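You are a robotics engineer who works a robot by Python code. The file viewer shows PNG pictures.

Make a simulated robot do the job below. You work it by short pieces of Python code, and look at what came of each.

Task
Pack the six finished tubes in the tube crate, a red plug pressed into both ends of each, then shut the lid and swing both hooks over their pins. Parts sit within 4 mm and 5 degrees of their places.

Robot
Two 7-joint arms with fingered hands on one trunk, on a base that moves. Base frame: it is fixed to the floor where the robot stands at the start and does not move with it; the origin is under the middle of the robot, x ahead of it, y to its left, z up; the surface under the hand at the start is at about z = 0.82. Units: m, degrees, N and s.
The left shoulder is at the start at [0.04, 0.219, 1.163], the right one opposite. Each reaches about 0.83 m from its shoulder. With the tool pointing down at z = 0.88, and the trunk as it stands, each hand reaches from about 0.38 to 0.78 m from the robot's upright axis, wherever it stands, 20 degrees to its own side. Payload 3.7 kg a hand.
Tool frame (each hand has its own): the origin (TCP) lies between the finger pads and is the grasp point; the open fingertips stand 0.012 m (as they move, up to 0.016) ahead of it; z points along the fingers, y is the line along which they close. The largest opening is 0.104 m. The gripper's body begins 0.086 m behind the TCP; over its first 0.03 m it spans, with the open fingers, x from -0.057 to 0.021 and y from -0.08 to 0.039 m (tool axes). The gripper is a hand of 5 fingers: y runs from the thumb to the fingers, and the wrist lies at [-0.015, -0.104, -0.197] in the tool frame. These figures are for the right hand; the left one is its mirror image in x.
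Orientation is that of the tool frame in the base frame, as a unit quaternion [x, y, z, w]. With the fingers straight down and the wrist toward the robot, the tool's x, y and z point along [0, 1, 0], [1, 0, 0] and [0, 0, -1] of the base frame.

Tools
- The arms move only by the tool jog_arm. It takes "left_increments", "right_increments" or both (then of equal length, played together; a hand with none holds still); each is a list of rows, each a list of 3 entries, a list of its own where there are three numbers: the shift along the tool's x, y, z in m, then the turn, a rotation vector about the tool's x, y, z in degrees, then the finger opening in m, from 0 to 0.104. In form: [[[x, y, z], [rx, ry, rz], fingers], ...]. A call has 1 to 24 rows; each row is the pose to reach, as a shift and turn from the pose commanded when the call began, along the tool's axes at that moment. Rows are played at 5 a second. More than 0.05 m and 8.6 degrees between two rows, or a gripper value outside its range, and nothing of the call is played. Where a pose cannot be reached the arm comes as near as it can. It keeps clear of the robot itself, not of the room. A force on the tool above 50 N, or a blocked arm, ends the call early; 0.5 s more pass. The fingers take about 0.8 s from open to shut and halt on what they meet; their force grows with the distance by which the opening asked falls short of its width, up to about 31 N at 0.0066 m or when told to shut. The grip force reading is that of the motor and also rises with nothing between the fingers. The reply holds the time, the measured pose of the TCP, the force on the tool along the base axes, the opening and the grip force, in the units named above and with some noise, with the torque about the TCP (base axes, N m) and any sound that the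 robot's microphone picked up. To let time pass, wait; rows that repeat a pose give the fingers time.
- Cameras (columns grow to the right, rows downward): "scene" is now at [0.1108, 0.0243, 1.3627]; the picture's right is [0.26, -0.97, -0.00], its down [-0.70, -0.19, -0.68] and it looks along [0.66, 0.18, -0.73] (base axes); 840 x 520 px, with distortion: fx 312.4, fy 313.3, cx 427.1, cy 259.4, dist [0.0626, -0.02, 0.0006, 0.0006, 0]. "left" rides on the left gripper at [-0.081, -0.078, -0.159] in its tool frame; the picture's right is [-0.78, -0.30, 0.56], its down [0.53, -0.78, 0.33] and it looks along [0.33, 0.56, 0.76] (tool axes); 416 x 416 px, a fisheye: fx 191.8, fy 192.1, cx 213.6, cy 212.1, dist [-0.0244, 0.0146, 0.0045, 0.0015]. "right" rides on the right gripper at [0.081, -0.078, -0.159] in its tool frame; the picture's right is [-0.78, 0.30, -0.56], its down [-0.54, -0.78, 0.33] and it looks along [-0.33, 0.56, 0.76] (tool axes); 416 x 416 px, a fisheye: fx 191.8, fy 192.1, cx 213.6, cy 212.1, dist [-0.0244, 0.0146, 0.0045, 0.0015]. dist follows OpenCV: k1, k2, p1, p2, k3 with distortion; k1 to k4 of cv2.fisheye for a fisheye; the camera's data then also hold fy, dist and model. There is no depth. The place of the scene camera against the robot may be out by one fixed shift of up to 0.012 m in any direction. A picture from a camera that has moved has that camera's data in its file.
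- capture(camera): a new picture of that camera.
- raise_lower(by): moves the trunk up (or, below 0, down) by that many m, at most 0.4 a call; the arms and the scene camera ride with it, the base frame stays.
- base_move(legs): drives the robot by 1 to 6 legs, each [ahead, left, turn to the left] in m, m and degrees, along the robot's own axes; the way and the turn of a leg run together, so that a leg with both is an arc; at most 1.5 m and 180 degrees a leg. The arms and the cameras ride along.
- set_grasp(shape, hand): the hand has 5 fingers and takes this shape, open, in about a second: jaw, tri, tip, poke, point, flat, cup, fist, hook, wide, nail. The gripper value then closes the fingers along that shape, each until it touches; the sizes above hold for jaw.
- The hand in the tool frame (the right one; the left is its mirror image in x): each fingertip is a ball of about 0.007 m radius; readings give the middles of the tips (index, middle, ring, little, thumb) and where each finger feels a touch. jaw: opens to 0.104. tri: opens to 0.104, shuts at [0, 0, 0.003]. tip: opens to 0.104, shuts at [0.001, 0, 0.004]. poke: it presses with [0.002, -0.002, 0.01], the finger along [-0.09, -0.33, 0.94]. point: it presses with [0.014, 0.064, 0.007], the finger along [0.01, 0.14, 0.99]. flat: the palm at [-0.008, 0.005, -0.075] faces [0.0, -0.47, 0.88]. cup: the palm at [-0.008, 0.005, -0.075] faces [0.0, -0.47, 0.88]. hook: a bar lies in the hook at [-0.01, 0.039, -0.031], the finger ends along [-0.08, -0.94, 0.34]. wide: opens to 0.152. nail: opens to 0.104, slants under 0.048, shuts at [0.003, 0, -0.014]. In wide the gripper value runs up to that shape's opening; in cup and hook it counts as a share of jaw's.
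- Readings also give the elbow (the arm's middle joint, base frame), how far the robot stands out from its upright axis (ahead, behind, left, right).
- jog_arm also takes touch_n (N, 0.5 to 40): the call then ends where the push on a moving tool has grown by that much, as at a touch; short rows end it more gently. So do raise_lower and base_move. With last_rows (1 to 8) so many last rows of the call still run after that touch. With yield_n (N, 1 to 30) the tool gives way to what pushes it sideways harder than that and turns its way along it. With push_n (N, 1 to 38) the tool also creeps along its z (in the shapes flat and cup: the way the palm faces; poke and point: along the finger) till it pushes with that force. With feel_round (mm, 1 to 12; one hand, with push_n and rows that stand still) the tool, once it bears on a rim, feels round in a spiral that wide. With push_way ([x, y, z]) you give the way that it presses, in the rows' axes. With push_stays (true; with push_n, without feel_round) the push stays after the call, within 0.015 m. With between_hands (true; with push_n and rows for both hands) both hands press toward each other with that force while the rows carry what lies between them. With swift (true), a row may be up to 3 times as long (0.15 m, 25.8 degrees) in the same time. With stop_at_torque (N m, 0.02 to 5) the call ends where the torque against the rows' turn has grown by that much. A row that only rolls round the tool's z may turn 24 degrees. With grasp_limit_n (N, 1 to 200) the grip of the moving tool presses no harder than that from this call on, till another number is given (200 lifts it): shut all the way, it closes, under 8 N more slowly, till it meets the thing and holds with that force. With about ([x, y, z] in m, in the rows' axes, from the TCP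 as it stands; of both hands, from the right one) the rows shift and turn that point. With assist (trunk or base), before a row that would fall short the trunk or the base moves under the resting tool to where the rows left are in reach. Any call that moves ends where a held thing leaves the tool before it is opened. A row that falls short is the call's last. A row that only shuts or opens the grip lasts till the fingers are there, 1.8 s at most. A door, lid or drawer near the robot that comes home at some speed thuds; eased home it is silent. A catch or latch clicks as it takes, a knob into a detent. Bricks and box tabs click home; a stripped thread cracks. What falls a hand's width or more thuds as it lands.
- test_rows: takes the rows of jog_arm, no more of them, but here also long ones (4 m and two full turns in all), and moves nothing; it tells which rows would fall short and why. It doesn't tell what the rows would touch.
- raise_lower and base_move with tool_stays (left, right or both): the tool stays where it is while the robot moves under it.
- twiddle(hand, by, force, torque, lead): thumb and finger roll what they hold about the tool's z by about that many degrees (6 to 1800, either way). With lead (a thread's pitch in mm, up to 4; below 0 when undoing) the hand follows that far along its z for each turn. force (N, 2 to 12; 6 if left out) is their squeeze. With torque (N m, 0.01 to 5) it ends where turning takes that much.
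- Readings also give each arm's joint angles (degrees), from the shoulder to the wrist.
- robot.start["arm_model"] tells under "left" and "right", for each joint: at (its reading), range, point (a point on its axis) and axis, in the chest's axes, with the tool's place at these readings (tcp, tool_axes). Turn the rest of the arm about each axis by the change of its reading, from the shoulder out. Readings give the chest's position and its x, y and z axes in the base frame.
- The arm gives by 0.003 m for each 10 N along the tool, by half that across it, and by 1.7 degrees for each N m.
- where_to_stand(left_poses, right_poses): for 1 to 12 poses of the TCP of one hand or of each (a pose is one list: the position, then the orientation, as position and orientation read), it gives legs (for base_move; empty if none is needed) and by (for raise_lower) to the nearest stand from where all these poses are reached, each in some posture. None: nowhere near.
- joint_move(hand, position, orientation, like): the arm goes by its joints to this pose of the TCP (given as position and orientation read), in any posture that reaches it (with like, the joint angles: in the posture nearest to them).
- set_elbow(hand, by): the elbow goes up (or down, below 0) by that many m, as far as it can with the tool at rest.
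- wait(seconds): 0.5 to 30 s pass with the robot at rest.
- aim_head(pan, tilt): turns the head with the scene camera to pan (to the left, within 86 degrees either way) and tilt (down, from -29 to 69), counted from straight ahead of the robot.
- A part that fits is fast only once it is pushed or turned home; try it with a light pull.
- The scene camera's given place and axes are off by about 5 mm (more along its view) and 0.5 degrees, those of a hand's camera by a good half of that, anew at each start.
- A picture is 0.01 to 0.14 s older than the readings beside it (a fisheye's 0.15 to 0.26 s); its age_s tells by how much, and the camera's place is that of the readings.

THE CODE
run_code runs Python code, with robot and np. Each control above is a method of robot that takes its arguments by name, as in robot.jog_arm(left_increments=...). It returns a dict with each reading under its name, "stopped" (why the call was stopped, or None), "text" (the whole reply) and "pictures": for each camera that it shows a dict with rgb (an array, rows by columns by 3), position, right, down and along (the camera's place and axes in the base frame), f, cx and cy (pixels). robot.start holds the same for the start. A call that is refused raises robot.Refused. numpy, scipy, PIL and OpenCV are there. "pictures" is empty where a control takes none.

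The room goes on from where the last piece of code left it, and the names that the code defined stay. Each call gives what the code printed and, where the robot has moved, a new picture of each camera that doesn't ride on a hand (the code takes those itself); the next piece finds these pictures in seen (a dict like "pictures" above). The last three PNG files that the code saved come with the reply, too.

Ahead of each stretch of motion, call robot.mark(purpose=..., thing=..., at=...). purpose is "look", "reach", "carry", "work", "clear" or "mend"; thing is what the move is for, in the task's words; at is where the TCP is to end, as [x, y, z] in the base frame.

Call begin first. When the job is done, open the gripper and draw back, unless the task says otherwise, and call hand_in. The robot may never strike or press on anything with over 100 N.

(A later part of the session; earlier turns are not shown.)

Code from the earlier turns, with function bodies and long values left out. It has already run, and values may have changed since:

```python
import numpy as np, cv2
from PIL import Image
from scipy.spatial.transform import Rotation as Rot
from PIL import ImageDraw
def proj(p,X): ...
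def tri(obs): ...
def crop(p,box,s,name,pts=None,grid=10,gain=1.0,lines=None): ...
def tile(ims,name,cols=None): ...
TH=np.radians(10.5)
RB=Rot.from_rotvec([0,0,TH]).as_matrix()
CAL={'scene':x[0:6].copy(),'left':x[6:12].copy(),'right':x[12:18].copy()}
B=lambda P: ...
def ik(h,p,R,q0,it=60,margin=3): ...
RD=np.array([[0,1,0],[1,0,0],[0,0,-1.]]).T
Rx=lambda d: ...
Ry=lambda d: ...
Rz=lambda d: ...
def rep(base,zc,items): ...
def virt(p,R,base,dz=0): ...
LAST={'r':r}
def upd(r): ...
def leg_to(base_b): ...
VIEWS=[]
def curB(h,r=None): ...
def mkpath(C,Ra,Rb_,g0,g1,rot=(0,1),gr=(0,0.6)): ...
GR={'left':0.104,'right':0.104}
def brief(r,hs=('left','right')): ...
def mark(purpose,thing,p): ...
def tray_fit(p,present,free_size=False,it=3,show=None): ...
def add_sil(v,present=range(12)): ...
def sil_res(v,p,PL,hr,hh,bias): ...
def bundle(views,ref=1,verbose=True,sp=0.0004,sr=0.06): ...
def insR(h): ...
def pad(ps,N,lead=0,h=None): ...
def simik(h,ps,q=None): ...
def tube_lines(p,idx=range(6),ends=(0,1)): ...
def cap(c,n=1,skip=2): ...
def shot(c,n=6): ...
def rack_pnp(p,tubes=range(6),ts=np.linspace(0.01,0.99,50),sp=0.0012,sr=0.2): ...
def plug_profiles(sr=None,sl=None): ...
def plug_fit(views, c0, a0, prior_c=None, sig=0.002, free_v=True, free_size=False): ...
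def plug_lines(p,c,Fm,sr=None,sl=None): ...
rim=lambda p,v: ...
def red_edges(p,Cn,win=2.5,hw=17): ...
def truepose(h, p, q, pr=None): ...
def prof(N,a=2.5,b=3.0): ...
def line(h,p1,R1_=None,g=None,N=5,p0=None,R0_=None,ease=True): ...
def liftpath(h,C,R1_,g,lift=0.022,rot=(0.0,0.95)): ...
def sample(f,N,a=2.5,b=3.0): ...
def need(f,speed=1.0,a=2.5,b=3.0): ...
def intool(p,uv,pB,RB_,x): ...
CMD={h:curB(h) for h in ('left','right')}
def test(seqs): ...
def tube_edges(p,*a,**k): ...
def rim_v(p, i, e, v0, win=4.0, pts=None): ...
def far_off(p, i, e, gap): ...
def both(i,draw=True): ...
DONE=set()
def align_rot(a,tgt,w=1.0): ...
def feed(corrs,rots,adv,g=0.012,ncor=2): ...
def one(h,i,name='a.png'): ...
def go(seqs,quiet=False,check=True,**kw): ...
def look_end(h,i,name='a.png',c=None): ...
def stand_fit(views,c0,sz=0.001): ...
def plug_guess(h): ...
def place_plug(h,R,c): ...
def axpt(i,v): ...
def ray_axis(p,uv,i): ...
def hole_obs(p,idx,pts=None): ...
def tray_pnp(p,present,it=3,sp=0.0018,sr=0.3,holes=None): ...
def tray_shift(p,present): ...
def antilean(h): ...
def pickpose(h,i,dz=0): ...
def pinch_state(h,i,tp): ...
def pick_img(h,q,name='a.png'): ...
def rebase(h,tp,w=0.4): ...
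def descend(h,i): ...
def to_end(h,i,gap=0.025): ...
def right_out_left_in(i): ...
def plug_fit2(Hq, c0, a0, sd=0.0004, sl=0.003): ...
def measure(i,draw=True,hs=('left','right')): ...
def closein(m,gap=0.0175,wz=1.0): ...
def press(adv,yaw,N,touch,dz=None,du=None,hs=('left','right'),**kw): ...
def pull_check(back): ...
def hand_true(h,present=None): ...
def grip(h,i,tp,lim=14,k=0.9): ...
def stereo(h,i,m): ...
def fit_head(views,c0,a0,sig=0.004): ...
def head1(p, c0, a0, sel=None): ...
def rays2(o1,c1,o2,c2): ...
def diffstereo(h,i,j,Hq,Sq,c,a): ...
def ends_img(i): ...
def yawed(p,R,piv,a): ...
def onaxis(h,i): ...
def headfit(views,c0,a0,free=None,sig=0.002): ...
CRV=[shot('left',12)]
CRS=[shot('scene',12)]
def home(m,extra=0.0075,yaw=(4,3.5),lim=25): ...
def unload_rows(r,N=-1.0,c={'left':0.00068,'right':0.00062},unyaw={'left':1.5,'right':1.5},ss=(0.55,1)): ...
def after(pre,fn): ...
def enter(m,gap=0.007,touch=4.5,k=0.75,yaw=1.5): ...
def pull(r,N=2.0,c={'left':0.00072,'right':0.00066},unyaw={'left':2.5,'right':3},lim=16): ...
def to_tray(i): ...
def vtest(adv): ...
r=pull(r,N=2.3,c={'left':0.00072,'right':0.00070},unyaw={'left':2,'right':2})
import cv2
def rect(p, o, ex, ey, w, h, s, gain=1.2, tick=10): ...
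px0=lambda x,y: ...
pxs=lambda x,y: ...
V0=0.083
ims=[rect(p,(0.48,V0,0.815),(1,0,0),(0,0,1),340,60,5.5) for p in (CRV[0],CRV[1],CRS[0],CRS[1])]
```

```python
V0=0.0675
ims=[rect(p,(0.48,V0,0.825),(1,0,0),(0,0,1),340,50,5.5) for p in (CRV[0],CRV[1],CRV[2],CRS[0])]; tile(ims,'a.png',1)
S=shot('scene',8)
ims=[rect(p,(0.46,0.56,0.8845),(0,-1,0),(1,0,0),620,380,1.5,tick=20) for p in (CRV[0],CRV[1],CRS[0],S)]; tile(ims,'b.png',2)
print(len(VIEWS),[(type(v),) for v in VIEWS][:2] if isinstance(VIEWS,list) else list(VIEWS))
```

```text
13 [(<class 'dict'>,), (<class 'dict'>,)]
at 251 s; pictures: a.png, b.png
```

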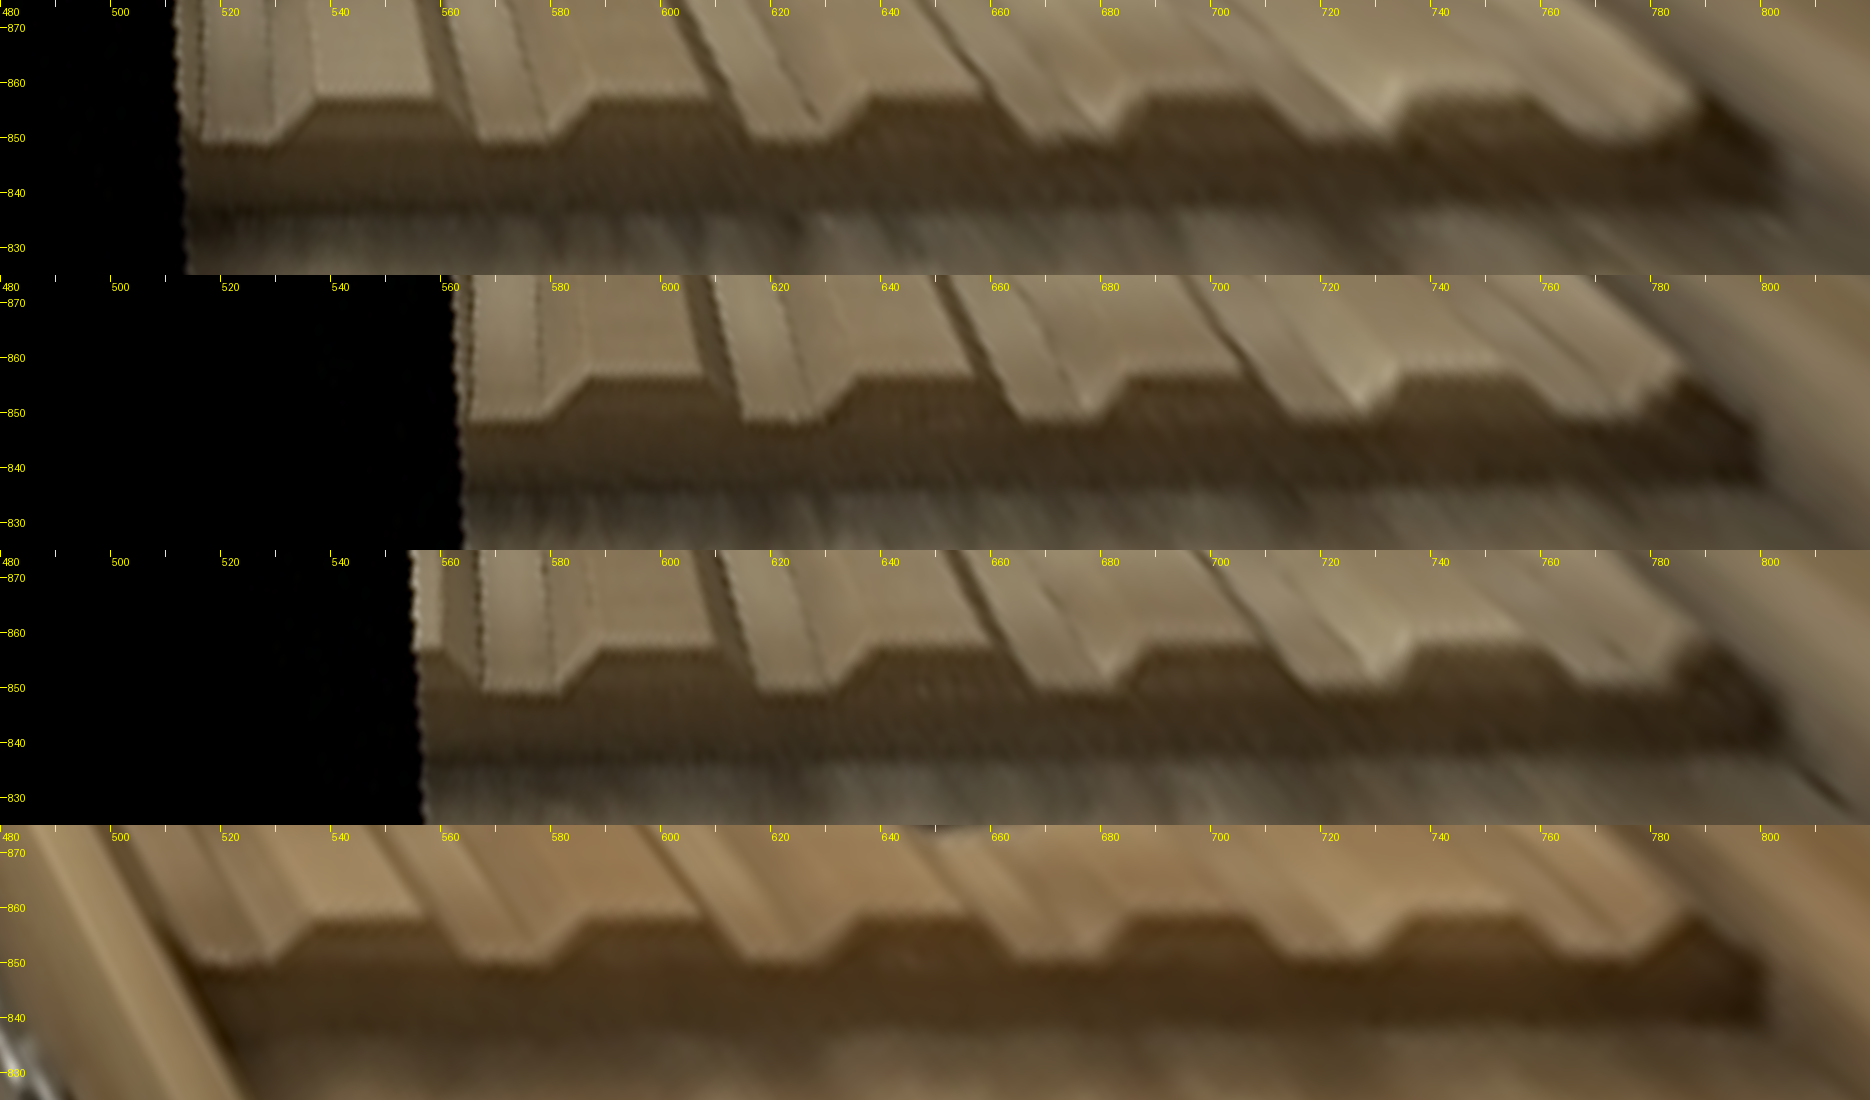

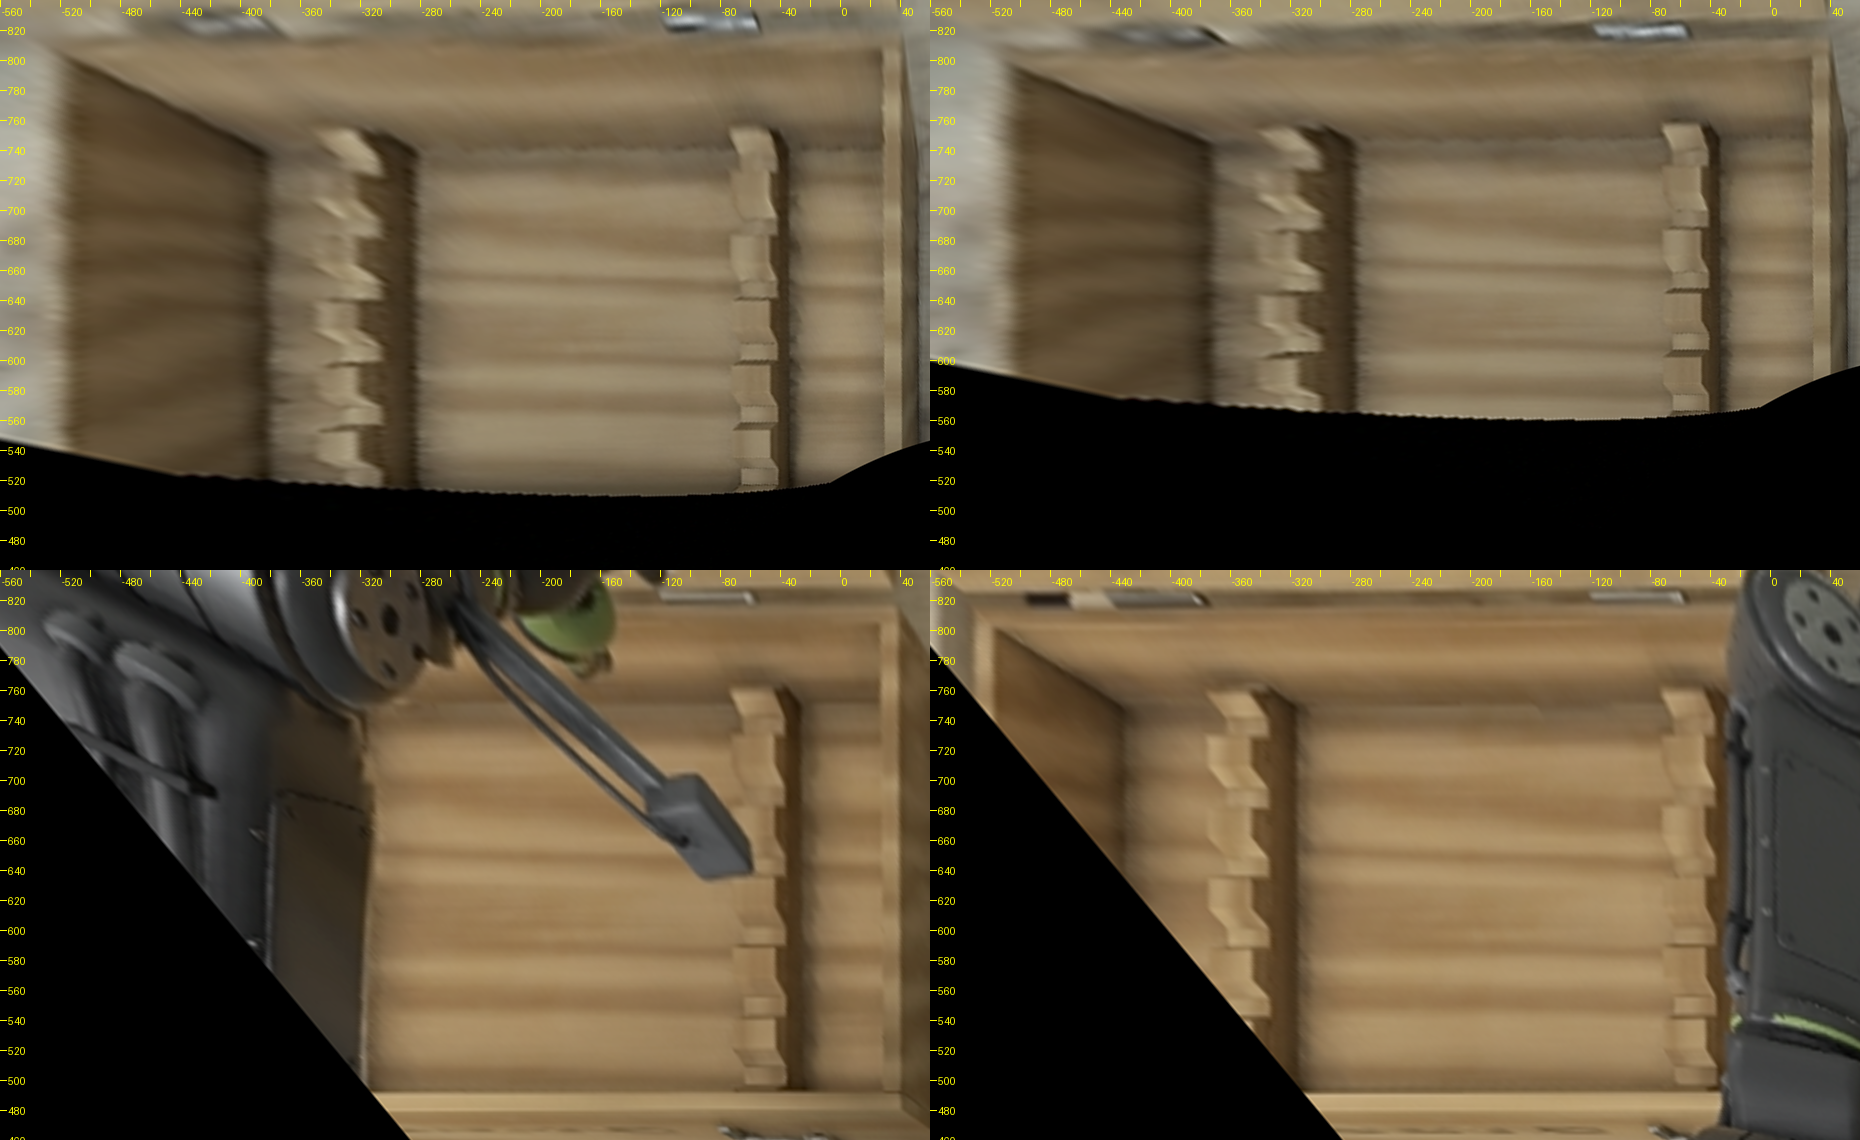

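```python
def Rt(pitch): return Rz(0.2)@Ry(pitch)@RD
print(Rt(-25))
VC=0.245; UC=0.5225+0.05*np.arange(6); ZC=0.8615; VR=-0.52
def items(pr,pc,ps=-20):
    return [('rack0','left',(0.5207,VR,0.851),Rt(ps)),('rack0 up','left',(0.5207,VR,0.93),Rt(ps)),('rack5','left',(0.7707,VR,0.851),Rt(pr)),('mid0','left',(0.53,-0.15,0.94),Rt(-10)),('mid5','left',(0.68,-0.15,0.94),Rt(-20)),
            ('crate5','left',(UC[5],VC,ZC),Rt(pc)),('crate5 up','left',(UC[5]-0.01,VC,0.93),Rt(pc)),('crate3','left',(UC[3],VC,ZC),Rt(-10)),('crate0','left',(UC[0],VC,ZC),Rt(10)),('crate0 up','left',(UC[0],VC,0.93),Rt(10))]
for base,zc in (((0.165,-0.37,0),1.162),((0.165,-0.37,0),1.10),((0.17,-0.35,-10),1.12),((0.175,-0.33,-20),1.12),((0.132,-0.40,12.4),1.162),((0.17,-0.33,-10),1.162)):
    rep(base,zc,items(-25,-25))
```

```text
[[-0.0035  0.9063  0.4226]
 [ 1.      0.0032  0.0015]
 [ 0.      0.4226 -0.9063]]
base (0.165, -0.37, 0) 1.162
   rack0          [ 0.521 -0.52   0.851] [  72.  -15. -110.  101.   20. -109.  117.] ext 0.418 elbow z 1.061
   rack0 up       [ 0.521 -0.52   0.93 ] [  90.  -17. -106.  107.   39. -109.  123.] ext 0.395 elbow z 1.157
   rack5          [ 0.771 -0.52   0.851] [ 57. -14. -76.  57.  -9. -69.  79.] ext 0.556 elbow z 1.002
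   mid0           [ 0.53 -0.15  0.94] FAIL 29.5mm
   mid5           [ 0.68 -0.15  0.94] [ 38.  52. -43. 124.  20. -74.  56.] ext 0.321 elbow z 1.010
   crate5         [0.772 0.245 0.862] [ 44.  52. -19.  36.  98. -38. -57.] ext 0.592 elbow z 1.032
   crate5 up      [0.762 0.245 0.93 ] [ 42.  60. -20.  50.  92. -40. -41.] ext 0.570 elbow z 1.053
   crate3         [0.672 0.245 0.862] [ 25.  71. -24.  62.  95. -41. -29.] ext 0.544 elbow z 1.070
   crate0         [0.522 0.245 0.862] [ 27.  97. -53.  81. 113. -40. -23.] ext 0.490 elbow z 1.190
   crate0 up      [0.522 0.245 0.93 ] [ 33. 102. -50.  83. 111. -50. -20.] ext 0.482 elbow z 1.211
base (0.165, -0.37, 0) 1.1
   rack0          [ 0.521 -0.52   0.851] [  86.  -17. -107.  106.   35. -109.  123.] ext 0.399 elbow z 1.077
   rack0 up       [ 0.521 -0.52   0.93 ] [ 100.  -16.  -99.  109.   48. -109.  122.] ext 0.386 elbow z 1.151
   rack5          [ 0.771 -0.52   0.851] [ 63. -12. -75.  64.  -2. -76.  76.] ext 0.540 elbow z 0.969
   mid0           [ 0.53 -0.15  0.94] FAIL 27.1mm
   mid5           [ 0.68 -0.15  0.94] [ 48.  52. -42. 126.  29. -81.  54.] ext 0.313 elbow z 0.976
   crate5         [0.772 0.245 0.862] [ 45.  57. -20.  46.  91. -41. -43.] ext 0.577 elbow z 0.989
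   crate5 up      [0.762 0.245 0.93 ] [ 48.  62. -19.  54.  85. -47. -33.] ext 0.562 elbow z 1.012
   crate3         [0.672 0.245 0.862] [ 29.  75. -22.  66.  92. -48. -24.] ext 0.533 elbow z 1.032
   crate0         [0.522 0.245 0.862] [ 33. 101. -50.  83. 111. -49. -20.] ext 0.483 elbow z 1.148
   crate0 up      [0.522 0.245 0.93 ] [ 37. 103. -43.  83. 109. -61. -18.] ext 0.484 elbow z 1.157
base (0.17, -0.35, -10) 1.12
   rack0          [ 0.521 -0.52   0.851] [  89.  -15. -113.  106.   42. -109.  134.] ext 0.399 elbow z 1.110
   rack0 up       [ 0.521 -0.52   0.93 ] [ 103.  -14. -105.  110.   54. -109.  132.] ext 0.383 elbow z 1.182
   rack5          [ 0.771 -0.52   0.851] [ 59.  -3. -72.  70.  -6. -81.  78.] ext 0.522 elbow z 0.966
   mid0           [ 0.53 -0.15  0.94] FAIL 47.8mm
   mid5           [ 0.68 -0.15  0.94] [ 37.  65. -37. 135.  26. -81.  65.] ext 0.272 elbow z 1.016
   crate5         [0.772 0.245 0.862] [ 14.  82. -27.  61. 136. -20. -52.] ext 0.546 elbow z 1.073
   crate5 up      [0.762 0.245 0.93 ] [ 44.  92. -57.  68. 134. -21. -42.] ext 0.528 elbow z 1.124
   crate3         [0.672 0.245 0.862] [ 49. 100. -75.  77. 129. -23. -34.] ext 0.502 elbow z 1.148
   crate0         [0.522 0.245 0.862] [ 53. 116. -82.  92. 117. -39. -24.] ext 0.455 elbow z 1.194
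   crate0 up      [0.522 0.245 0.93 ] [ 57. 119. -73.  92. 115. -52. -20.] ext 0.453 elbow z 1.201
base (0.175, -0.33, -20) 1.12
   rack0          [ 0.521 -0.52   0.851] [  93.  -12. -115.  107.   50. -110.  142.] ext 0.394 elbow z 1.129
   rack0 up       [ 0.521 -0.52   0.93 ] [ 107.  -11. -108.  111.   62. -109.  140.] ext 0.377 elbow z 1.204
   rack5          [ 0.771 -0.52   0.851] [ 57.   6. -69.  78.  -7. -88.  80.] ext 0.499 elbow z 0.956
   mid0           [ 0.53 -0.15  0.94] FAIL 65.0mm
   mid5           [ 0.68 -0.15  0.94] FAIL 10.7mm
   crate5         [0.772 0.245 0.862] [ 20. 103. -70.  72.  61.  20.  52.] ext 0.518 elbow z 1.172
   crate5 up      [0.762 0.245 0.93 ] [  88.  109. -100.   78.  125.  -20.  -36.] ext 0.500 elbow z 1.121
   crate3         [0.672 0.245 0.862] [  76.  116. -101.   85.  122.  -23.  -31.] ext 0.477 elbow z 1.145
   crate0         [0.522 0.245 0.862] [ 68. 131. -96.  97. 114. -40. -24.] ext 0.434 elbow z 1.190
   crate0 up      [0.522 0.245 0.93 ] [ 71. 134. -85.  98. 112. -54. -21.] ext 0.432 elbow z 1.191
base (0.132, -0.4, 12.4) 1.162
   rack0          [ 0.521 -0.52   0.851] [  48.  -12.  -93.   97.   -8. -100.   84.] ext 0.433 elbow z 0.959
   rack0 up       [ 0.521 -0.52   0.93 ] [  70.  -16.  -95.  103.   15. -107.   95.] ext 0.410 elbow z 1.060
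   rack5          [ 0.771 -0.52   0.851] FAIL 48.5mm
   mid0           [ 0.53 -0.15  0.94] [ 43.  50. -47. 133.  33. -83.  52.] ext 0.279 elbow z 1.015
   mid5           [ 0.68 -0.15  0.94] [ 49.  35. -49. 105.  24. -66.  42.] ext 0.402 elbow z 0.998
   crate5         [0.772 0.245 0.862] FAIL 55.6mm
   crate5 up      [0.762 0.245 0.93 ] FAIL 31.9mm
   crate3         [0.672 0.245 0.862] FAIL 2.3mm
   crate0         [0.522 0.245 0.862] [ 48.  59. -33.  56.  75. -70. -28.] ext 0.557 elbow z 1.061
   crate0 up      [0.522 0.245 0.93 ] [ 56.  61. -33.  59.  74. -79. -25.] ext 0.550 elbow z 1.085
base (0.17, -0.33, -10) 1.162
   rack0          [ 0.521 -0.52   0.851] [  79.  -17. -114.   98.   32. -109.  129.] ext 0.432 elbow z 1.098
   rack0 up       [ 0.521 -0.52   0.93 ] [  93.  -17. -108.  104.   46. -110.  130.] ext 0.408 elbow z 1.175
   rack5          [ 0.771 -0.52   0.851] [ 57.  -8. -73.  60. -10. -75.  82.] ext 0.548 elbow z 0.997
   mid0           [ 0.53 -0.15  0.94] FAIL 50.5mm
   mid5           [ 0.68 -0.15  0.94] [ 33.  60. -42. 133.  16. -81.  67.] ext 0.280 elbow z 1.029
   crate5         [0.772 0.245 0.862] [  5.  74. -15.  62. 121. -18. -46.] ext 0.543 elbow z 1.075
   crate5 up      [0.762 0.245 0.93 ] [ 36.  91. -57.  71. 143. -13. -50.] ext 0.520 elbow z 1.159
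   crate3         [0.672 0.245 0.862] [ 50.  97. -82.  79. 130. -16. -34.] ext 0.495 elbow z 1.178
   crate0         [0.522 0.245 0.862] [ 48. 113. -85.  95. 117. -30. -21.] ext 0.444 elbow z 1.235
   crate0 up      [0.522 0.245 0.93 ] [ 53. 119. -78.  97. 114. -42. -17.] ext 0.435 elbow z 1.247
at 251 s; pictures: none, as the robot has not moved
```

```python
ims=[]
for h in ('left','right'):
    p,R=curB(h); 
    for cam in (shot(h,6),shot('scene',6)):
        o=p+R@np.array([0,-0.07,0.02]); im=rect(cam,o,R[:,1],-R[:,2],140,130,4,gain=1.6,tick=1000); dr=ImageDraw.Draw(im)
        for y in range(-60,70,20): dr.line([(y+70)*4,0,(y+70)*4,520],fill=(255,255,0) if y==0 else (120,120,0)); dr.text(((y+70)*4+2,2),str(y),fill=(255,255,0))
        for z in range(-100,21,20): dr.line([0,(110+z)*4,560,(110+z)*4],fill=(255,255,0) if z==0 else (120,120,0)); dr.text((2,(110+z)*4+2),str(z),fill=(255,255,0))
        ims.append(im)
tile(ims,'a.png',2)
```

```text
at 251 s; pictures: a.png
```

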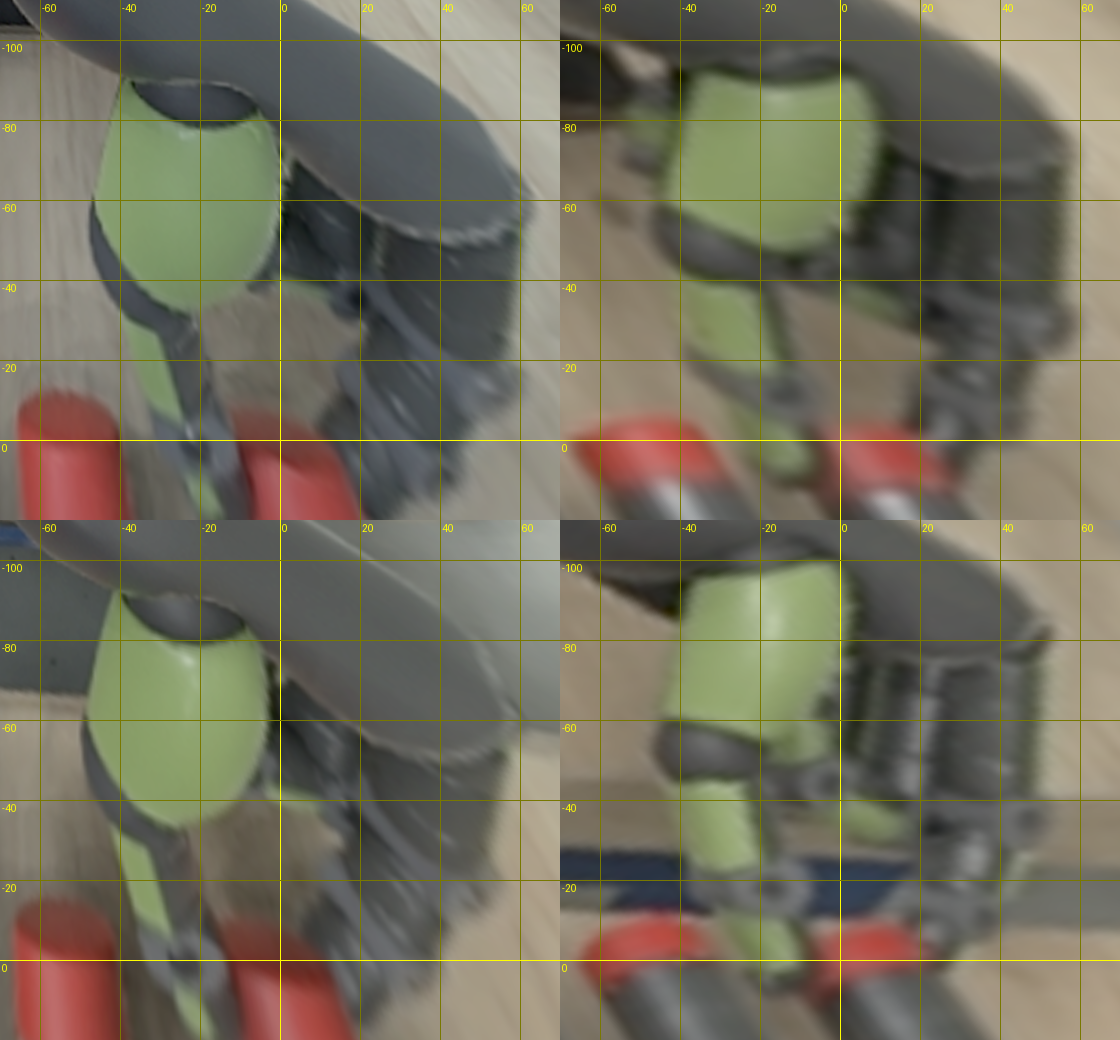

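```python
def simv(h,ps,base,zc,q):
    Rb=Rz(base[2]); out=[]
    for p,R,*_ in ps:
        q,e,ea,P=ik(h,Rb.T@(np.array(p)-[base[0],base[1],zc]),Rb.T@R,q,it=25); out.append(np.r_[q,e*1000,np.linalg.norm(P[5]-P[1]),P[3]])
    return np.array(out)
for base,zc in (((0.15,-0.37,0),1.162),((0.155,-0.36,-5),1.162),((0.16,-0.385,0),1.162),((0.15,-0.34,-8),1.162),((0.15,-0.37,0),1.11)):
    rep(base,zc,[('rack0 %d'%a,'left',(0.5207,VR,0.851),Rt(a)) for a in (-15,-30,-40)]+[('rack0 up','left',(0.54,VR,0.91),Rt(-30)),('rack5','left',(0.7707,VR,0.851),Rt(-35)),('mid','left',(0.68,-0.15,0.93),Rt(-20)),('crate5','left',(UC[5],VC,ZC),Rt(-35)),('crate4','left',(UC[4],VC,ZC),Rt(-22)),('crate3','left',(UC[3],VC,ZC),Rt(-18)),('crate2','left',(UC[2],VC,ZC),Rt(-4)),('crate1','left',(UC[1],VC,ZC),Rt(10)),('crate0','left',(UC[0],VC,ZC),Rt(22))])
```

```text
base (0.15, -0.37, 0) 1.162
   rack0 -15      [ 0.521 -0.52   0.851] [  58.  -10.  -96.  100.    8. -108.   98.] ext 0.425 elbow z 0.999
   rack0 -30      [ 0.521 -0.52   0.851] [  39.   -9.  -92.   99.  -29. -107.   83.] ext 0.429 elbow z 0.922
   rack0 -40      [ 0.521 -0.52   0.851] [ 28.  -8. -89.  96. -50. -99.  79.] ext 0.440 elbow z 0.889
   rack0 up       [ 0.54 -0.52  0.91] [  86.  -18. -113.  103.   26. -110.  123.] ext 0.413 elbow z 1.133
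   rack5          [ 0.771 -0.52   0.851] [ 54. -14. -77.  53. -23. -65.  87.] ext 0.564 elbow z 0.989
   mid            [ 0.68 -0.15  0.93] [ 39.  50. -44. 121.  19. -72.  55.] ext 0.338 elbow z 1.004
   crate5         [0.772 0.245 0.862] [ 42.  48. -10.  31. 111. -36. -78.] ext 0.598 elbow z 1.016
   crate4         [0.722 0.245 0.862] [ 34.  59. -20.  49.  98. -36. -46.] ext 0.571 elbow z 1.035
   crate3         [0.672 0.245 0.862] [ 21.  70. -21.  62. 104. -32. -38.] ext 0.544 elbow z 1.062
   crate2         [0.622 0.245 0.862] [ 22.  77. -26.  67.  97. -43. -25.] ext 0.531 elbow z 1.096
   crate1         [0.572 0.245 0.862] [ 24.  79. -27.  69.  91. -58. -19.] ext 0.526 elbow z 1.109
   crate0         [0.522 0.245 0.862] [ 23.  82. -28.  70.  88. -69. -17.] ext 0.522 elbow z 1.119
base (0.155, -0.36, -5) 1.162
   rack0 -15      [ 0.521 -0.52   0.851] [  66.   -9. -101.  101.   18. -110.  110.] ext 0.420 elbow z 1.034
   rack0 -30      [ 0.521 -0.52   0.851] [  32.   -8.  -85.   99.  -38. -106.   78.] ext 0.426 elbow z 0.899
   rack0 -40      [ 0.521 -0.52   0.851] [  25.   -8.  -85.   96.  -54. -100.   77.] ext 0.438 elbow z 0.881
   rack0 up       [ 0.54 -0.52  0.91] [  89.  -17. -115.  104.   32. -111.  130.] ext 0.409 elbow z 1.152
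   rack5          [ 0.771 -0.52   0.851] [ 53.  -9. -75.  59. -23. -70.  86.] ext 0.551 elbow z 0.981
   mid            [ 0.68 -0.15  0.93] [ 34.  56. -41. 126.  18. -73.  60.] ext 0.315 elbow z 1.016
   crate5         [0.772 0.245 0.862] [ 25.  55.  -3.  45. 114. -31. -70.] ext 0.579 elbow z 1.005
   crate4         [0.722 0.245 0.862] [ 17.  71. -21.  58. 114. -27. -45.] ext 0.552 elbow z 1.066
   crate3         [0.672 0.245 0.862] [ 16.  87. -42.  69. 146. -17. -58.] ext 0.525 elbow z 1.138
   crate2         [0.622 0.245 0.862] [ 27.  93. -53.  74. 122. -28. -31.] ext 0.512 elbow z 1.167
   crate1         [0.572 0.245 0.862] [ 26.  95. -50.  75. 111. -42. -21.] ext 0.508 elbow z 1.179
   crate0         [0.522 0.245 0.862] [ 26.  97. -50.  77. 107. -54. -17.] ext 0.504 elbow z 1.188
base (0.16, -0.385, 0) 1.162
   rack0 -15      [ 0.521 -0.52   0.851] [  64.   -8. -101.  104.   14. -109.  106.] ext 0.408 elbow z 1.022
   rack0 -30      [ 0.521 -0.52   0.851] [  32.   -7.  -88.  103.  -37. -104.   77.] ext 0.413 elbow z 0.897
   rack0 -40      [ 0.521 -0.52   0.851] [ 25.  -6. -88. 100. -53. -98.  77.] ext 0.425 elbow z 0.878
   rack0 up       [ 0.54 -0.52  0.91] [  88.  -17. -115.  107.   28. -111.  127.] ext 0.396 elbow z 1.143
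   rack5          [ 0.771 -0.52   0.851] [ 52. -10. -76.  60. -23. -68.  85.] ext 0.547 elbow z 0.978
   mid            [ 0.68 -0.15  0.93] [ 36.  53. -42. 122.  20. -70.  55.] ext 0.329 elbow z 1.009
   crate5         [0.772 0.245 0.862] [ 43.  48.  -7.  27. 111. -39. -81.] ext 0.602 elbow z 1.022
   crate4         [0.722 0.245 0.862] [ 34.  60. -19.  47. 101. -38. -51.] ext 0.576 elbow z 1.036
   crate3         [0.672 0.245 0.862] [ 20.  71. -21.  60. 109. -33. -43.] ext 0.549 elbow z 1.066
   crate2         [0.622 0.245 0.862] [ 21.  79. -28.  65. 102. -43. -29.] ext 0.537 elbow z 1.102
   crate1         [0.572 0.245 0.862] [ 23.  81. -29.  66.  95. -57. -23.] ext 0.532 elbow z 1.116
   crate0         [0.522 0.245 0.862] [ 23.  83. -29.  68.  92. -68. -20.] ext 0.529 elbow z 1.126
base (0.15, -0.34, -8) 1.162
   rack0 -15      [ 0.521 -0.52   0.851] [  67.   -9. -101.   98.   19. -109.  111.] ext 0.432 elbow z 1.040
   rack0 -30      [ 0.521 -0.52   0.851] [  3. -19. -61.  96. -66. -81.  59.] ext 0.439 elbow z 0.869
   rack0 -40      [ 0.521 -0.52   0.851] [  27.   -9.  -85.   93.  -53. -101.   79.] ext 0.451 elbow z 0.887
   rack0 up       [ 0.54 -0.52  0.91] [  90.  -18. -115.  100.   34. -110.  130.] ext 0.422 elbow z 1.154
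   rack5          [ 0.771 -0.52   0.851] [ 54. -10. -75.  55. -23. -70.  88.] ext 0.559 elbow z 0.986
   mid            [ 0.68 -0.15  0.93] [ 34.  57. -42. 127.  16. -76.  63.] ext 0.309 elbow z 1.018
   crate5         [0.772 0.245 0.862] [ 44.  75. -72.  53.  34.  19.  56.] ext 0.563 elbow z 1.096
   crate4         [0.722 0.245 0.862] [  7.  79. -23.  65. 128. -18. -47.] ext 0.536 elbow z 1.099
   crate3         [0.672 0.245 0.862] [-31. 103. -20.  75.  56.  17.  54.] ext 0.509 elbow z 1.210
   crate2         [0.622 0.245 0.862] [ 35.  97. -66.  79. 124. -23. -28.] ext 0.496 elbow z 1.186
   crate1         [0.572 0.245 0.862] [ 31. 100. -61.  81. 113. -37. -18.] ext 0.491 elbow z 1.201
   crate0         [0.522 0.245 0.862] [ 30. 102. -60.  82. 110. -49. -15.] ext 0.487 elbow z 1.210
base (0.15, -0.37, 0) 1.11
   rack0 -15      [ 0.521 -0.52   0.851] [  78.  -12. -100.  104.   29. -108.  112.] ext 0.409 elbow z 1.043
   rack0 -30      [ 0.521 -0.52   0.851] [  8. -19. -66. 104. -59. -86.  50.] ext 0.408 elbow z 0.821
   rack0 -40      [ 0.521 -0.52   0.851] [  28.  -11.  -85.  102.  -51. -101.   69.] ext 0.415 elbow z 0.840
   rack0 up       [ 0.54 -0.52  0.91] [  94.  -17. -108.  106.   34. -110.  123.] ext 0.399 elbow z 1.128
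   rack5          [ 0.771 -0.52   0.851] [ 59. -12. -76.  61. -17. -71.  82.] ext 0.546 elbow z 0.957
   mid            [ 0.68 -0.15  0.93] [ 46.  51. -43. 123.  26. -78.  53.] ext 0.329 elbow z 0.975
   crate5         [0.772 0.245 0.862] [ 40.  54. -14.  43. 105. -34. -62.] ext 0.583 elbow z 0.977
   crate4         [0.722 0.245 0.862] [ 36.  64. -20.  55.  93. -40. -37.] ext 0.559 elbow z 1.003
   crate3         [0.672 0.245 0.862] [ 23.  75. -21.  67. 101. -36. -30.] ext 0.532 elbow z 1.037
   crate2         [0.622 0.245 0.862] [ 25.  81. -24.  70.  95. -49. -21.] ext 0.523 elbow z 1.065
   crate1         [0.572 0.245 0.862] [ 27.  82. -24.  71.  90. -65. -17.] ext 0.520 elbow z 1.073
   crate0         [0.522 0.245 0.862] [ 28.  84. -26.  72.  88. -76. -16.] ext 0.517 elbow z 1.083
at 251 s; pictures: none, as the robot has not moved
```

```python
UR=0.5207+0.05*np.arange(6)
for base,zc in (((0.10,-0.36,0),1.162),((0.09,-0.35,4),1.162),((0.08,-0.34,0),1.162),((0.11,-0.37,5),1.162)):
    rep(base,zc,[('rack0','left',(UR[0],VR,0.851),Rt(-16)),('rack0 up','left',(UR[0]+0.01,VR,0.90),Rt(-16)),('rack2','left',(UR[2],VR,0.851),Rt(-18)),('mid','left',(0.62,-0.15,0.93),Rt(0)),('crate2','left',(UC[2],VC,ZC),Rt(5)),('crate1','left',(UC[1],VC,ZC),Rt(8)),('crate0','left',(UC[0],VC,ZC),Rt(22)),('crate0 up','left',(UC[0],VC,0.92),Rt(22))])
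for base,zc in (((0.175,-0.36,0),1.162),((0.18,-0.355,-4),1.162)):
    rep(base,zc,[('rack3','left',(UR[3],VR,0.851),Rt(-20)),('rack3 up','left',(UR[3],VR,0.91),Rt(-20)),('rack5','left',(UR[5],VR,0.851),Rt(-28)),('mid','left',(0.69,-0.15,0.93),Rt(-20)),('crate5','left',(UC[5],VC,ZC),Rt(-33)),('crate4','left',(UC[4],VC,ZC),Rt(-20)),('crate3','left',(UC[3],VC,ZC),Rt(-4))])
```

```text
base (0.1, -0.36, 0) 1.162
   rack0          [ 0.521 -0.52   0.851] [  52.  -10.  -86.   91.   -2. -101.   86.] ext 0.456 elbow z 0.974
   rack0 up       [ 0.531 -0.52   0.9  ] [  60.  -10.  -84.   94.    6. -105.   86.] ext 0.447 elbow z 1.009
   rack2          [ 0.621 -0.52   0.851] [ 55. -11. -80.  74.  -1. -85.  80.] ext 0.511 elbow z 0.992
   mid            [ 0.62 -0.15  0.93] [ 53.  45. -49. 111.  41. -86.  49.] ext 0.380 elbow z 1.033
   crate2         [0.622 0.245 0.862] [ 48.  60. -30.  48.  74. -63. -26.] ext 0.573 elbow z 1.064
   crate1         [0.572 0.245 0.862] [ 36.  69. -28.  61.  80. -63. -20.] ext 0.546 elbow z 1.075
   crate0         [0.522 0.245 0.862] [ 39.  70. -31.  61.  76. -77. -18.] ext 0.546 elbow z 1.082
   crate0 up      [0.522 0.245 0.92 ] [ 46.  72. -30.  63.  75. -85. -17.] ext 0.541 elbow z 1.100
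base (0.09, -0.35, 4) 1.162
   rack0          [ 0.521 -0.52   0.851] [ 53. -15. -87.  85.  -0. -97.  85.] ext 0.478 elbow z 0.983
   rack0 up       [ 0.531 -0.52   0.9  ] [  61.  -16.  -85.   87.    7. -100.   84.] ext 0.471 elbow z 1.017
   rack2          [ 0.621 -0.52   0.851] [ 57. -18. -81.  65.  -0. -80.  79.] ext 0.536 elbow z 1.004
   mid            [ 0.62 -0.15  0.93] [ 57.  37. -52. 105.  40. -86.  46.] ext 0.405 elbow z 1.031
   crate2         [0.622 0.245 0.862] [ 56.  51. -33.  42.  69. -64. -27.] ext 0.583 elbow z 1.063
   crate1         [0.572 0.245 0.862] [ 46.  60. -32.  57.  73. -66. -20.] ext 0.555 elbow z 1.061
   crate0         [0.522 0.245 0.862] [ 50.  61. -36.  57.  70. -80. -18.] ext 0.555 elbow z 1.071
   crate0 up      [0.522 0.245 0.92 ] [ 56.  63. -37.  59.  70. -87. -17.] ext 0.550 elbow z 1.092
base (0.08, -0.34, 0) 1.162
   rack0          [ 0.521 -0.52   0.851] [ 54. -13. -85.  84.  -0. -97.  85.] ext 0.482 elbow z 0.984
   rack0 up       [ 0.531 -0.52   0.9  ] [  61.  -14.  -83.   86.    6. -100.   85.] ext 0.474 elbow z 1.017
   rack2          [ 0.621 -0.52   0.851] [ 57. -16. -79.  64.  -0. -80.  80.] ext 0.538 elbow z 1.005
   mid            [ 0.62 -0.15  0.93] [ 56.  41. -51. 106.  40. -86.  48.] ext 0.400 elbow z 1.032
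   crate2         [0.622 0.245 0.862] [ 51.  57. -31.  48.  71. -63. -23.] ext 0.574 elbow z 1.061
   crate1         [0.572 0.245 0.862] [ 40.  66. -29.  61.  76. -64. -17.] ext 0.545 elbow z 1.068
   crate0         [0.522 0.245 0.862] [ 43.  67. -33.  61.  73. -78. -15.] ext 0.546 elbow z 1.077
   crate0 up      [0.522 0.245 0.92 ] [ 50.  69. -33.  63.  73. -86. -14.] ext 0.540 elbow z 1.096
base (0.11, -0.37, 5) 1.162
   rack0          [ 0.521 -0.52   0.851] [  52.  -12.  -88.   92.   -1. -100.   85.] ext 0.454 elbow z 0.974
   rack0 up       [ 0.531 -0.52   0.9  ] [  59.  -13.  -86.   94.    6. -104.   85.] ext 0.446 elbow z 1.010
   rack2          [ 0.621 -0.52   0.851] [ 55. -14. -82.  74.  -1. -84.  79.] ext 0.512 elbow z 0.992
   mid            [ 0.62 -0.15  0.93] [ 55.  41. -51. 108.  41. -86.  46.] ext 0.389 elbow z 1.030
   crate2         [0.622 0.245 0.862] [ 56.  52. -33.  41.  71. -65. -30.] ext 0.585 elbow z 1.064
   crate1         [0.572 0.245 0.862] [ 46.  61. -31.  56.  75. -67. -24.] ext 0.558 elbow z 1.063
   crate0         [0.522 0.245 0.862] [ 49.  62. -35.  56.  71. -80. -21.] ext 0.558 elbow z 1.073
   crate0 up      [0.522 0.245 0.92 ] [ 56.  64. -36.  58.  71. -87. -20.] ext 0.553 elbow z 1.094
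base (0.175, -0.36, 0) 1.162
   rack3          [ 0.671 -0.52   0.851] [ 53. -10. -82.  80.  -5. -89.  82.] ext 0.495 elbow z 0.981
   rack3 up       [ 0.671 -0.52   0.91 ] [ 61. -10. -80.  85.   2. -95.  81.] ext 0.479 elbow z 1.017
   rack5          [ 0.771 -0.52   0.851] [ 56. -14. -77.  57. -13. -70.  82.] ext 0.554 elbow z 0.996
   mid            [ 0.69 -0.15  0.93] [ 38.  50. -45. 124.  17. -74.  57.] ext 0.323 elbow z 1.002
   crate5         [0.772 0.245 0.862] [ 31.  54. -13.  47. 111. -30. -64.] ext 0.575 elbow z 1.009
   crate4         [0.722 0.245 0.862] [ 26.  66. -22.  59.  99. -33. -38.] ext 0.550 elbow z 1.048
   crate3         [0.672 0.245 0.862] [ 28.  71. -25.  64.  88. -48. -23.] ext 0.539 elbow z 1.073
base (0.18, -0.355, -4) 1.162
   rack3          [ 0.671 -0.52   0.851] [ 53.  -7. -81.  83.  -6. -92.  83.] ext 0.484 elbow z 0.977
   rack3 up       [ 0.671 -0.52   0.91 ] [ 60.  -7. -80.  88.   2. -99.  82.] ext 0.468 elbow z 1.012
   rack5          [ 0.771 -0.52   0.851] [ 55. -10. -76.  63. -14. -74.  82.] ext 0.542 elbow z 0.989
   mid            [ 0.69 -0.15  0.93] [ 34.  55. -43. 128.  16. -75.  61.] ext 0.304 elbow z 1.013
   crate5         [0.772 0.245 0.862] [ 17.  59.  -4.  54. 114. -27. -62.] ext 0.561 elbow z 1.010
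   crate4         [0.722 0.245 0.862] [ 14.  77. -25.  65. 118. -23. -41.] ext 0.536 elbow z 1.089
   crate3         [0.672 0.245 0.862] [ 19.  84. -33.  69. 105. -36. -23.] ext 0.525 elbow z 1.127
at 251 s; pictures: none, as the robot has not moved
```

```python
SA=(0.095,-0.355,0.0); SB=(0.175,-0.36,-1.0)
def base_now():
    x,y,hd=LAST['r']['robot x, y, heading']; b=RB.T@np.array([x,y,0]); return (b[0],b[1],hd-np.degrees(TH))
def ride(p,R,bfrom,bto):
    # pose that is (p,R) when the base is at bfrom, seen with the base at bto
    pv,Rv=virt(p,R,bfrom); return Rz(bto[2])@pv+[bto[0],bto[1],0],Rz(bto[2])@Rv
b0=base_now(); print(b0)
def rackpose(i,pitch,up=0.0,v=None):
    R=Rt(pitch); v=VRT[i] if v is None else v
    return axpt(i,v)-R[:,2]*up+R[:,1]*0.0006,R
VRT=[-0.525]+[-0.5198]*5
p1,R1_=rackpose(0,-16,0.075); p1,R1_=ride(p1,R1_,SA,b0); print(p1)
pL,RL=CMD['left']; pR,RR=CMD['right']
fL=mkpath([pL,pL+[0,0.012,0.09],p1+[0.06,0.08,0.06],p1],RL,R1_,0.033,0.045,rot=(0.1,1.0))
pP=np.array([0.60,-0.86,1.0]); RP=Rz(-10)@Rx(20)@RD
fR=mkpath([pR,pR+[0,-0.012,0.09],pP+[0.08,0.02,0],pP],RR,RP,0.033,0.04,rot=(0.1,1.0))
N=max(need(fL),need(fR)); seq={'left':[(pL,RL,0.033)]+sample(fL,N),'right':[(pR,RR,0.033)]+sample(fR,N)}
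print(N,test(seq)); print(simik('left',seq['left'])[::3].round(2)); print(simik('right',seq['right'])[::3].round(2)); print(leg_to(SA))
print(np.degrees(Rot.from_matrix(insR('right')@RD.T).as_rotvec()))
# virtual check of the transfer at stand A
def vseq(ps,base): return [ride(p,R,base,b0)+(0.03,) for p,R in ps]
chk=vseq([rackpose(0,-16,0.075),rackpose(0,-16),(np.array([0.53,-0.52,0.92]),Rt(-14)),(np.array([0.6,-0.35,0.93]),Rt(-8)),(np.array([0.62,-0.15,0.93]),Rt(0)),(np.array([0.57,0.1,0.93]),Rt(15)),(np.array([UC[0],VC,0.91]),Rt(22)),(np.array([UC[0],VC,ZC]),Rt(22))],SA)
print(test({'left':[seq['left'][4],seq['left'][8]]+chk,'right':[seq['right'][4],seq['right'][8]]+[seq['right'][-1]]*len(chk)}))
```

```text
(np.float64(0.13188243342764763), np.float64(-0.3996254293125027), np.float64(12.399999999999999))
[ 0.5645 -0.4786  0.9236]
11 every row is in reach
[[  51.15    6.64  -28.44   47.34   66.55  -51.71    7.61    0.      0.37   -0.1     0.98]
 [  49.86   13.17  -38.33   76.68   48.08  -59.18   38.52    0.      0.35   -0.07    0.97]
 [  53.77    6.77  -57.7   101.93   17.2   -86.78   68.42    0.      0.37   -0.1     0.98]
 [  57.88  -11.11  -78.47   98.59    3.73 -109.31   81.16    0.      0.4    -0.2     1.  ]]
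[[ 43.95  63.02 -49.39  43.54 136.35 -51.48 -22.86   0.     0.39  -0.85   1.06]
 [ 38.42  71.51 -38.71  57.86 124.97 -51.19  -9.26   0.     0.36  -0.88   1.08]
 [ 28.78  95.69 -39.72  82.57 125.85 -40.65   2.88   0.     0.29  -0.92   1.19]
 [ 39.72 114.74 -57.15 100.33 124.11 -33.33   6.83   0.     0.21  -0.91   1.26]]
[-0.03190942655336342, 0.04844217617317285, -12.399999999999999]
[45.  0.  0.]
every row is in reach
at 251 s; pictures: scene
```

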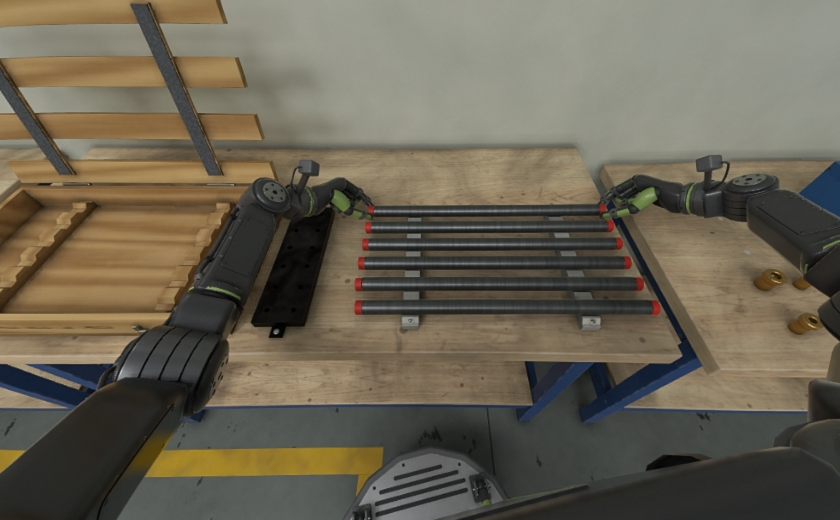

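```python
for pP,RP in ((np.array([0.68,-0.85,1.0]),Rx(25)@Ry(-35)@RD),(np.array([0.66,-0.82,1.0]),Ry(-40)@Rx(20)@RD),(np.array([0.66,-0.80,1.0]),Rz(-10)@Ry(-45)@Rx(30)@RD),(np.array([0.64,-0.80,1.0]),Ry(-55)@RD)):
    fR=mkpath([pR,pR+[0,-0.012,0.09],pP+[0.05,0.0,0],pP],RR,RP,0.033,0.04,rot=(0.1,1.0))
    ps=sample(fR,11); print(simik('right',ps)[-1].round(2),ride(pP,RP,b0,SA)[0],need(fR))
```

```text
[ 83.5  108.75 -99.94 104.02 130.2   -0.22 -16.13   0.     0.2   -0.92   1.17] [ 0.5336 -0.9126  1.    ] 9
[ 116.17  116.45 -121.69  106.9   131.44  -11.75  -40.53    0.      0.17   -0.91    1.1 ] [ 0.5205 -0.879   1.    ] 10
[ 129.83  123.24 -132.81  110.82  123.94   -7.    -35.43    0.      0.16   -0.9     1.05] [ 0.5248 -0.8594  1.    ] 10
[  62.22  109.18 -100.01  124.52  120.69   47.09  -35.82    0.      0.21   -0.92    1.2 ] [ 0.5053 -0.8551  1.    ] 12
at 251 s; pictures: none, as the robot has not moved
```

```python
ph,Rh=rackpose(0,-16,0.062); ph=ph+[0.006,0,0.004]; p1,R1_=ride(ph,Rh,SA,b0)
fL=mkpath([pL,pL+[0,0.012,0.09],p1+[0.06,0.08,0.06],p1],RL,R1_,0.033,0.045,rot=(0.1,1.0))
pP=np.array([0.71,-0.85,0.98]); RP=insR('right')
fR=mkpath([pR,pR+[0,-0.012,0.08],pP],RR,RP,0.033,0.04,rot=(0.1,1.0))
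N=need(fL); seq={'left':[(pL,RL,0.033)]+sample(fL,N),'right':pad([(pR,RR,0.033)]+sample(fR,8),N+1)}
mark('clear','red plug',p1); r=go(seq)
mark('reach','tube',ph)
r=upd(robot.set_grasp(shape='jaw',hand='left')); GR['left']=0.104; print(r['left_fingertips'])
r=upd(robot.base_move(legs=[leg_to(SA)])); brief(r); b1=base_now(); print(b1)
for h in CMD: CMD[h]=ride(*CMD[h],b0,b1); print(h,CMD[h][0],curB(h)[0])
r=upd(robot.aim_head(pan=17,tilt=50))
```

```text
L p[ 0.575  -0.4751  0.9175] F[0.1 0.1 0.2] T[-0.01 -0.01  0.01] gap 0.0446 gf 0.1 elbow[ 0.41 -0.2   1.03] q[  64  -12  -86   96   11 -108   90]
  R p[ 0.7103 -0.8491  0.9786] F[-0.8 -0.1 -1. ] T[ 0.01 -0.02  0.  ] gap 0.0402 gf 0.1 elbow[ 0.32 -0.9   1.14] q[ 49  84 -53  59 142 -60 -16]
  t 253.9 chest z 1.1616 stopped: None ["left joints allow a turn about the tool's z of: [180.0, -30.0]", "right joints allow a turn about the tool's z of: [110.0, -30.0]"]
[[-0.0047, 0.0572, 0.0032], [0.0114, 0.0532, 0.005], [0.027, 0.0509, 0.0016], [0.0432, 0.0487, -0.0146], [0.0004, -0.0597, 0.0019]]
  L p[ 0.5123 -0.5241  0.9161] F[-0.2  0.9  0.2] T[ 0.02 -0.02  0.05] gap 0.0953 gf 0.1 elbow[ 0.41 -0.22  1.03] q[  64  -12  -86   96   11 -108   90]
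  R p[ 0.5632 -0.9178  0.9792] F[ 0.  -0.3  0.9] T[-0.01  0.03 -0.01] gap 0.0402 gf 0.0 elbow[ 0.18 -0.89  1.14] q[ 49  84 -53  59 142 -60 -16]
  t 256.7 chest z 1.1607 stopped: None []
(np.float64(0.0929292259496927), np.float64(-0.3551825713128263), np.float64(0.0))
left [ 0.5081 -0.5252  0.9151] [ 0.5123 -0.5241  0.9161]
right [ 0.5608 -0.9192  0.98  ] [ 0.5632 -0.9178  0.9792]
at 258 s; pictures: scene
```

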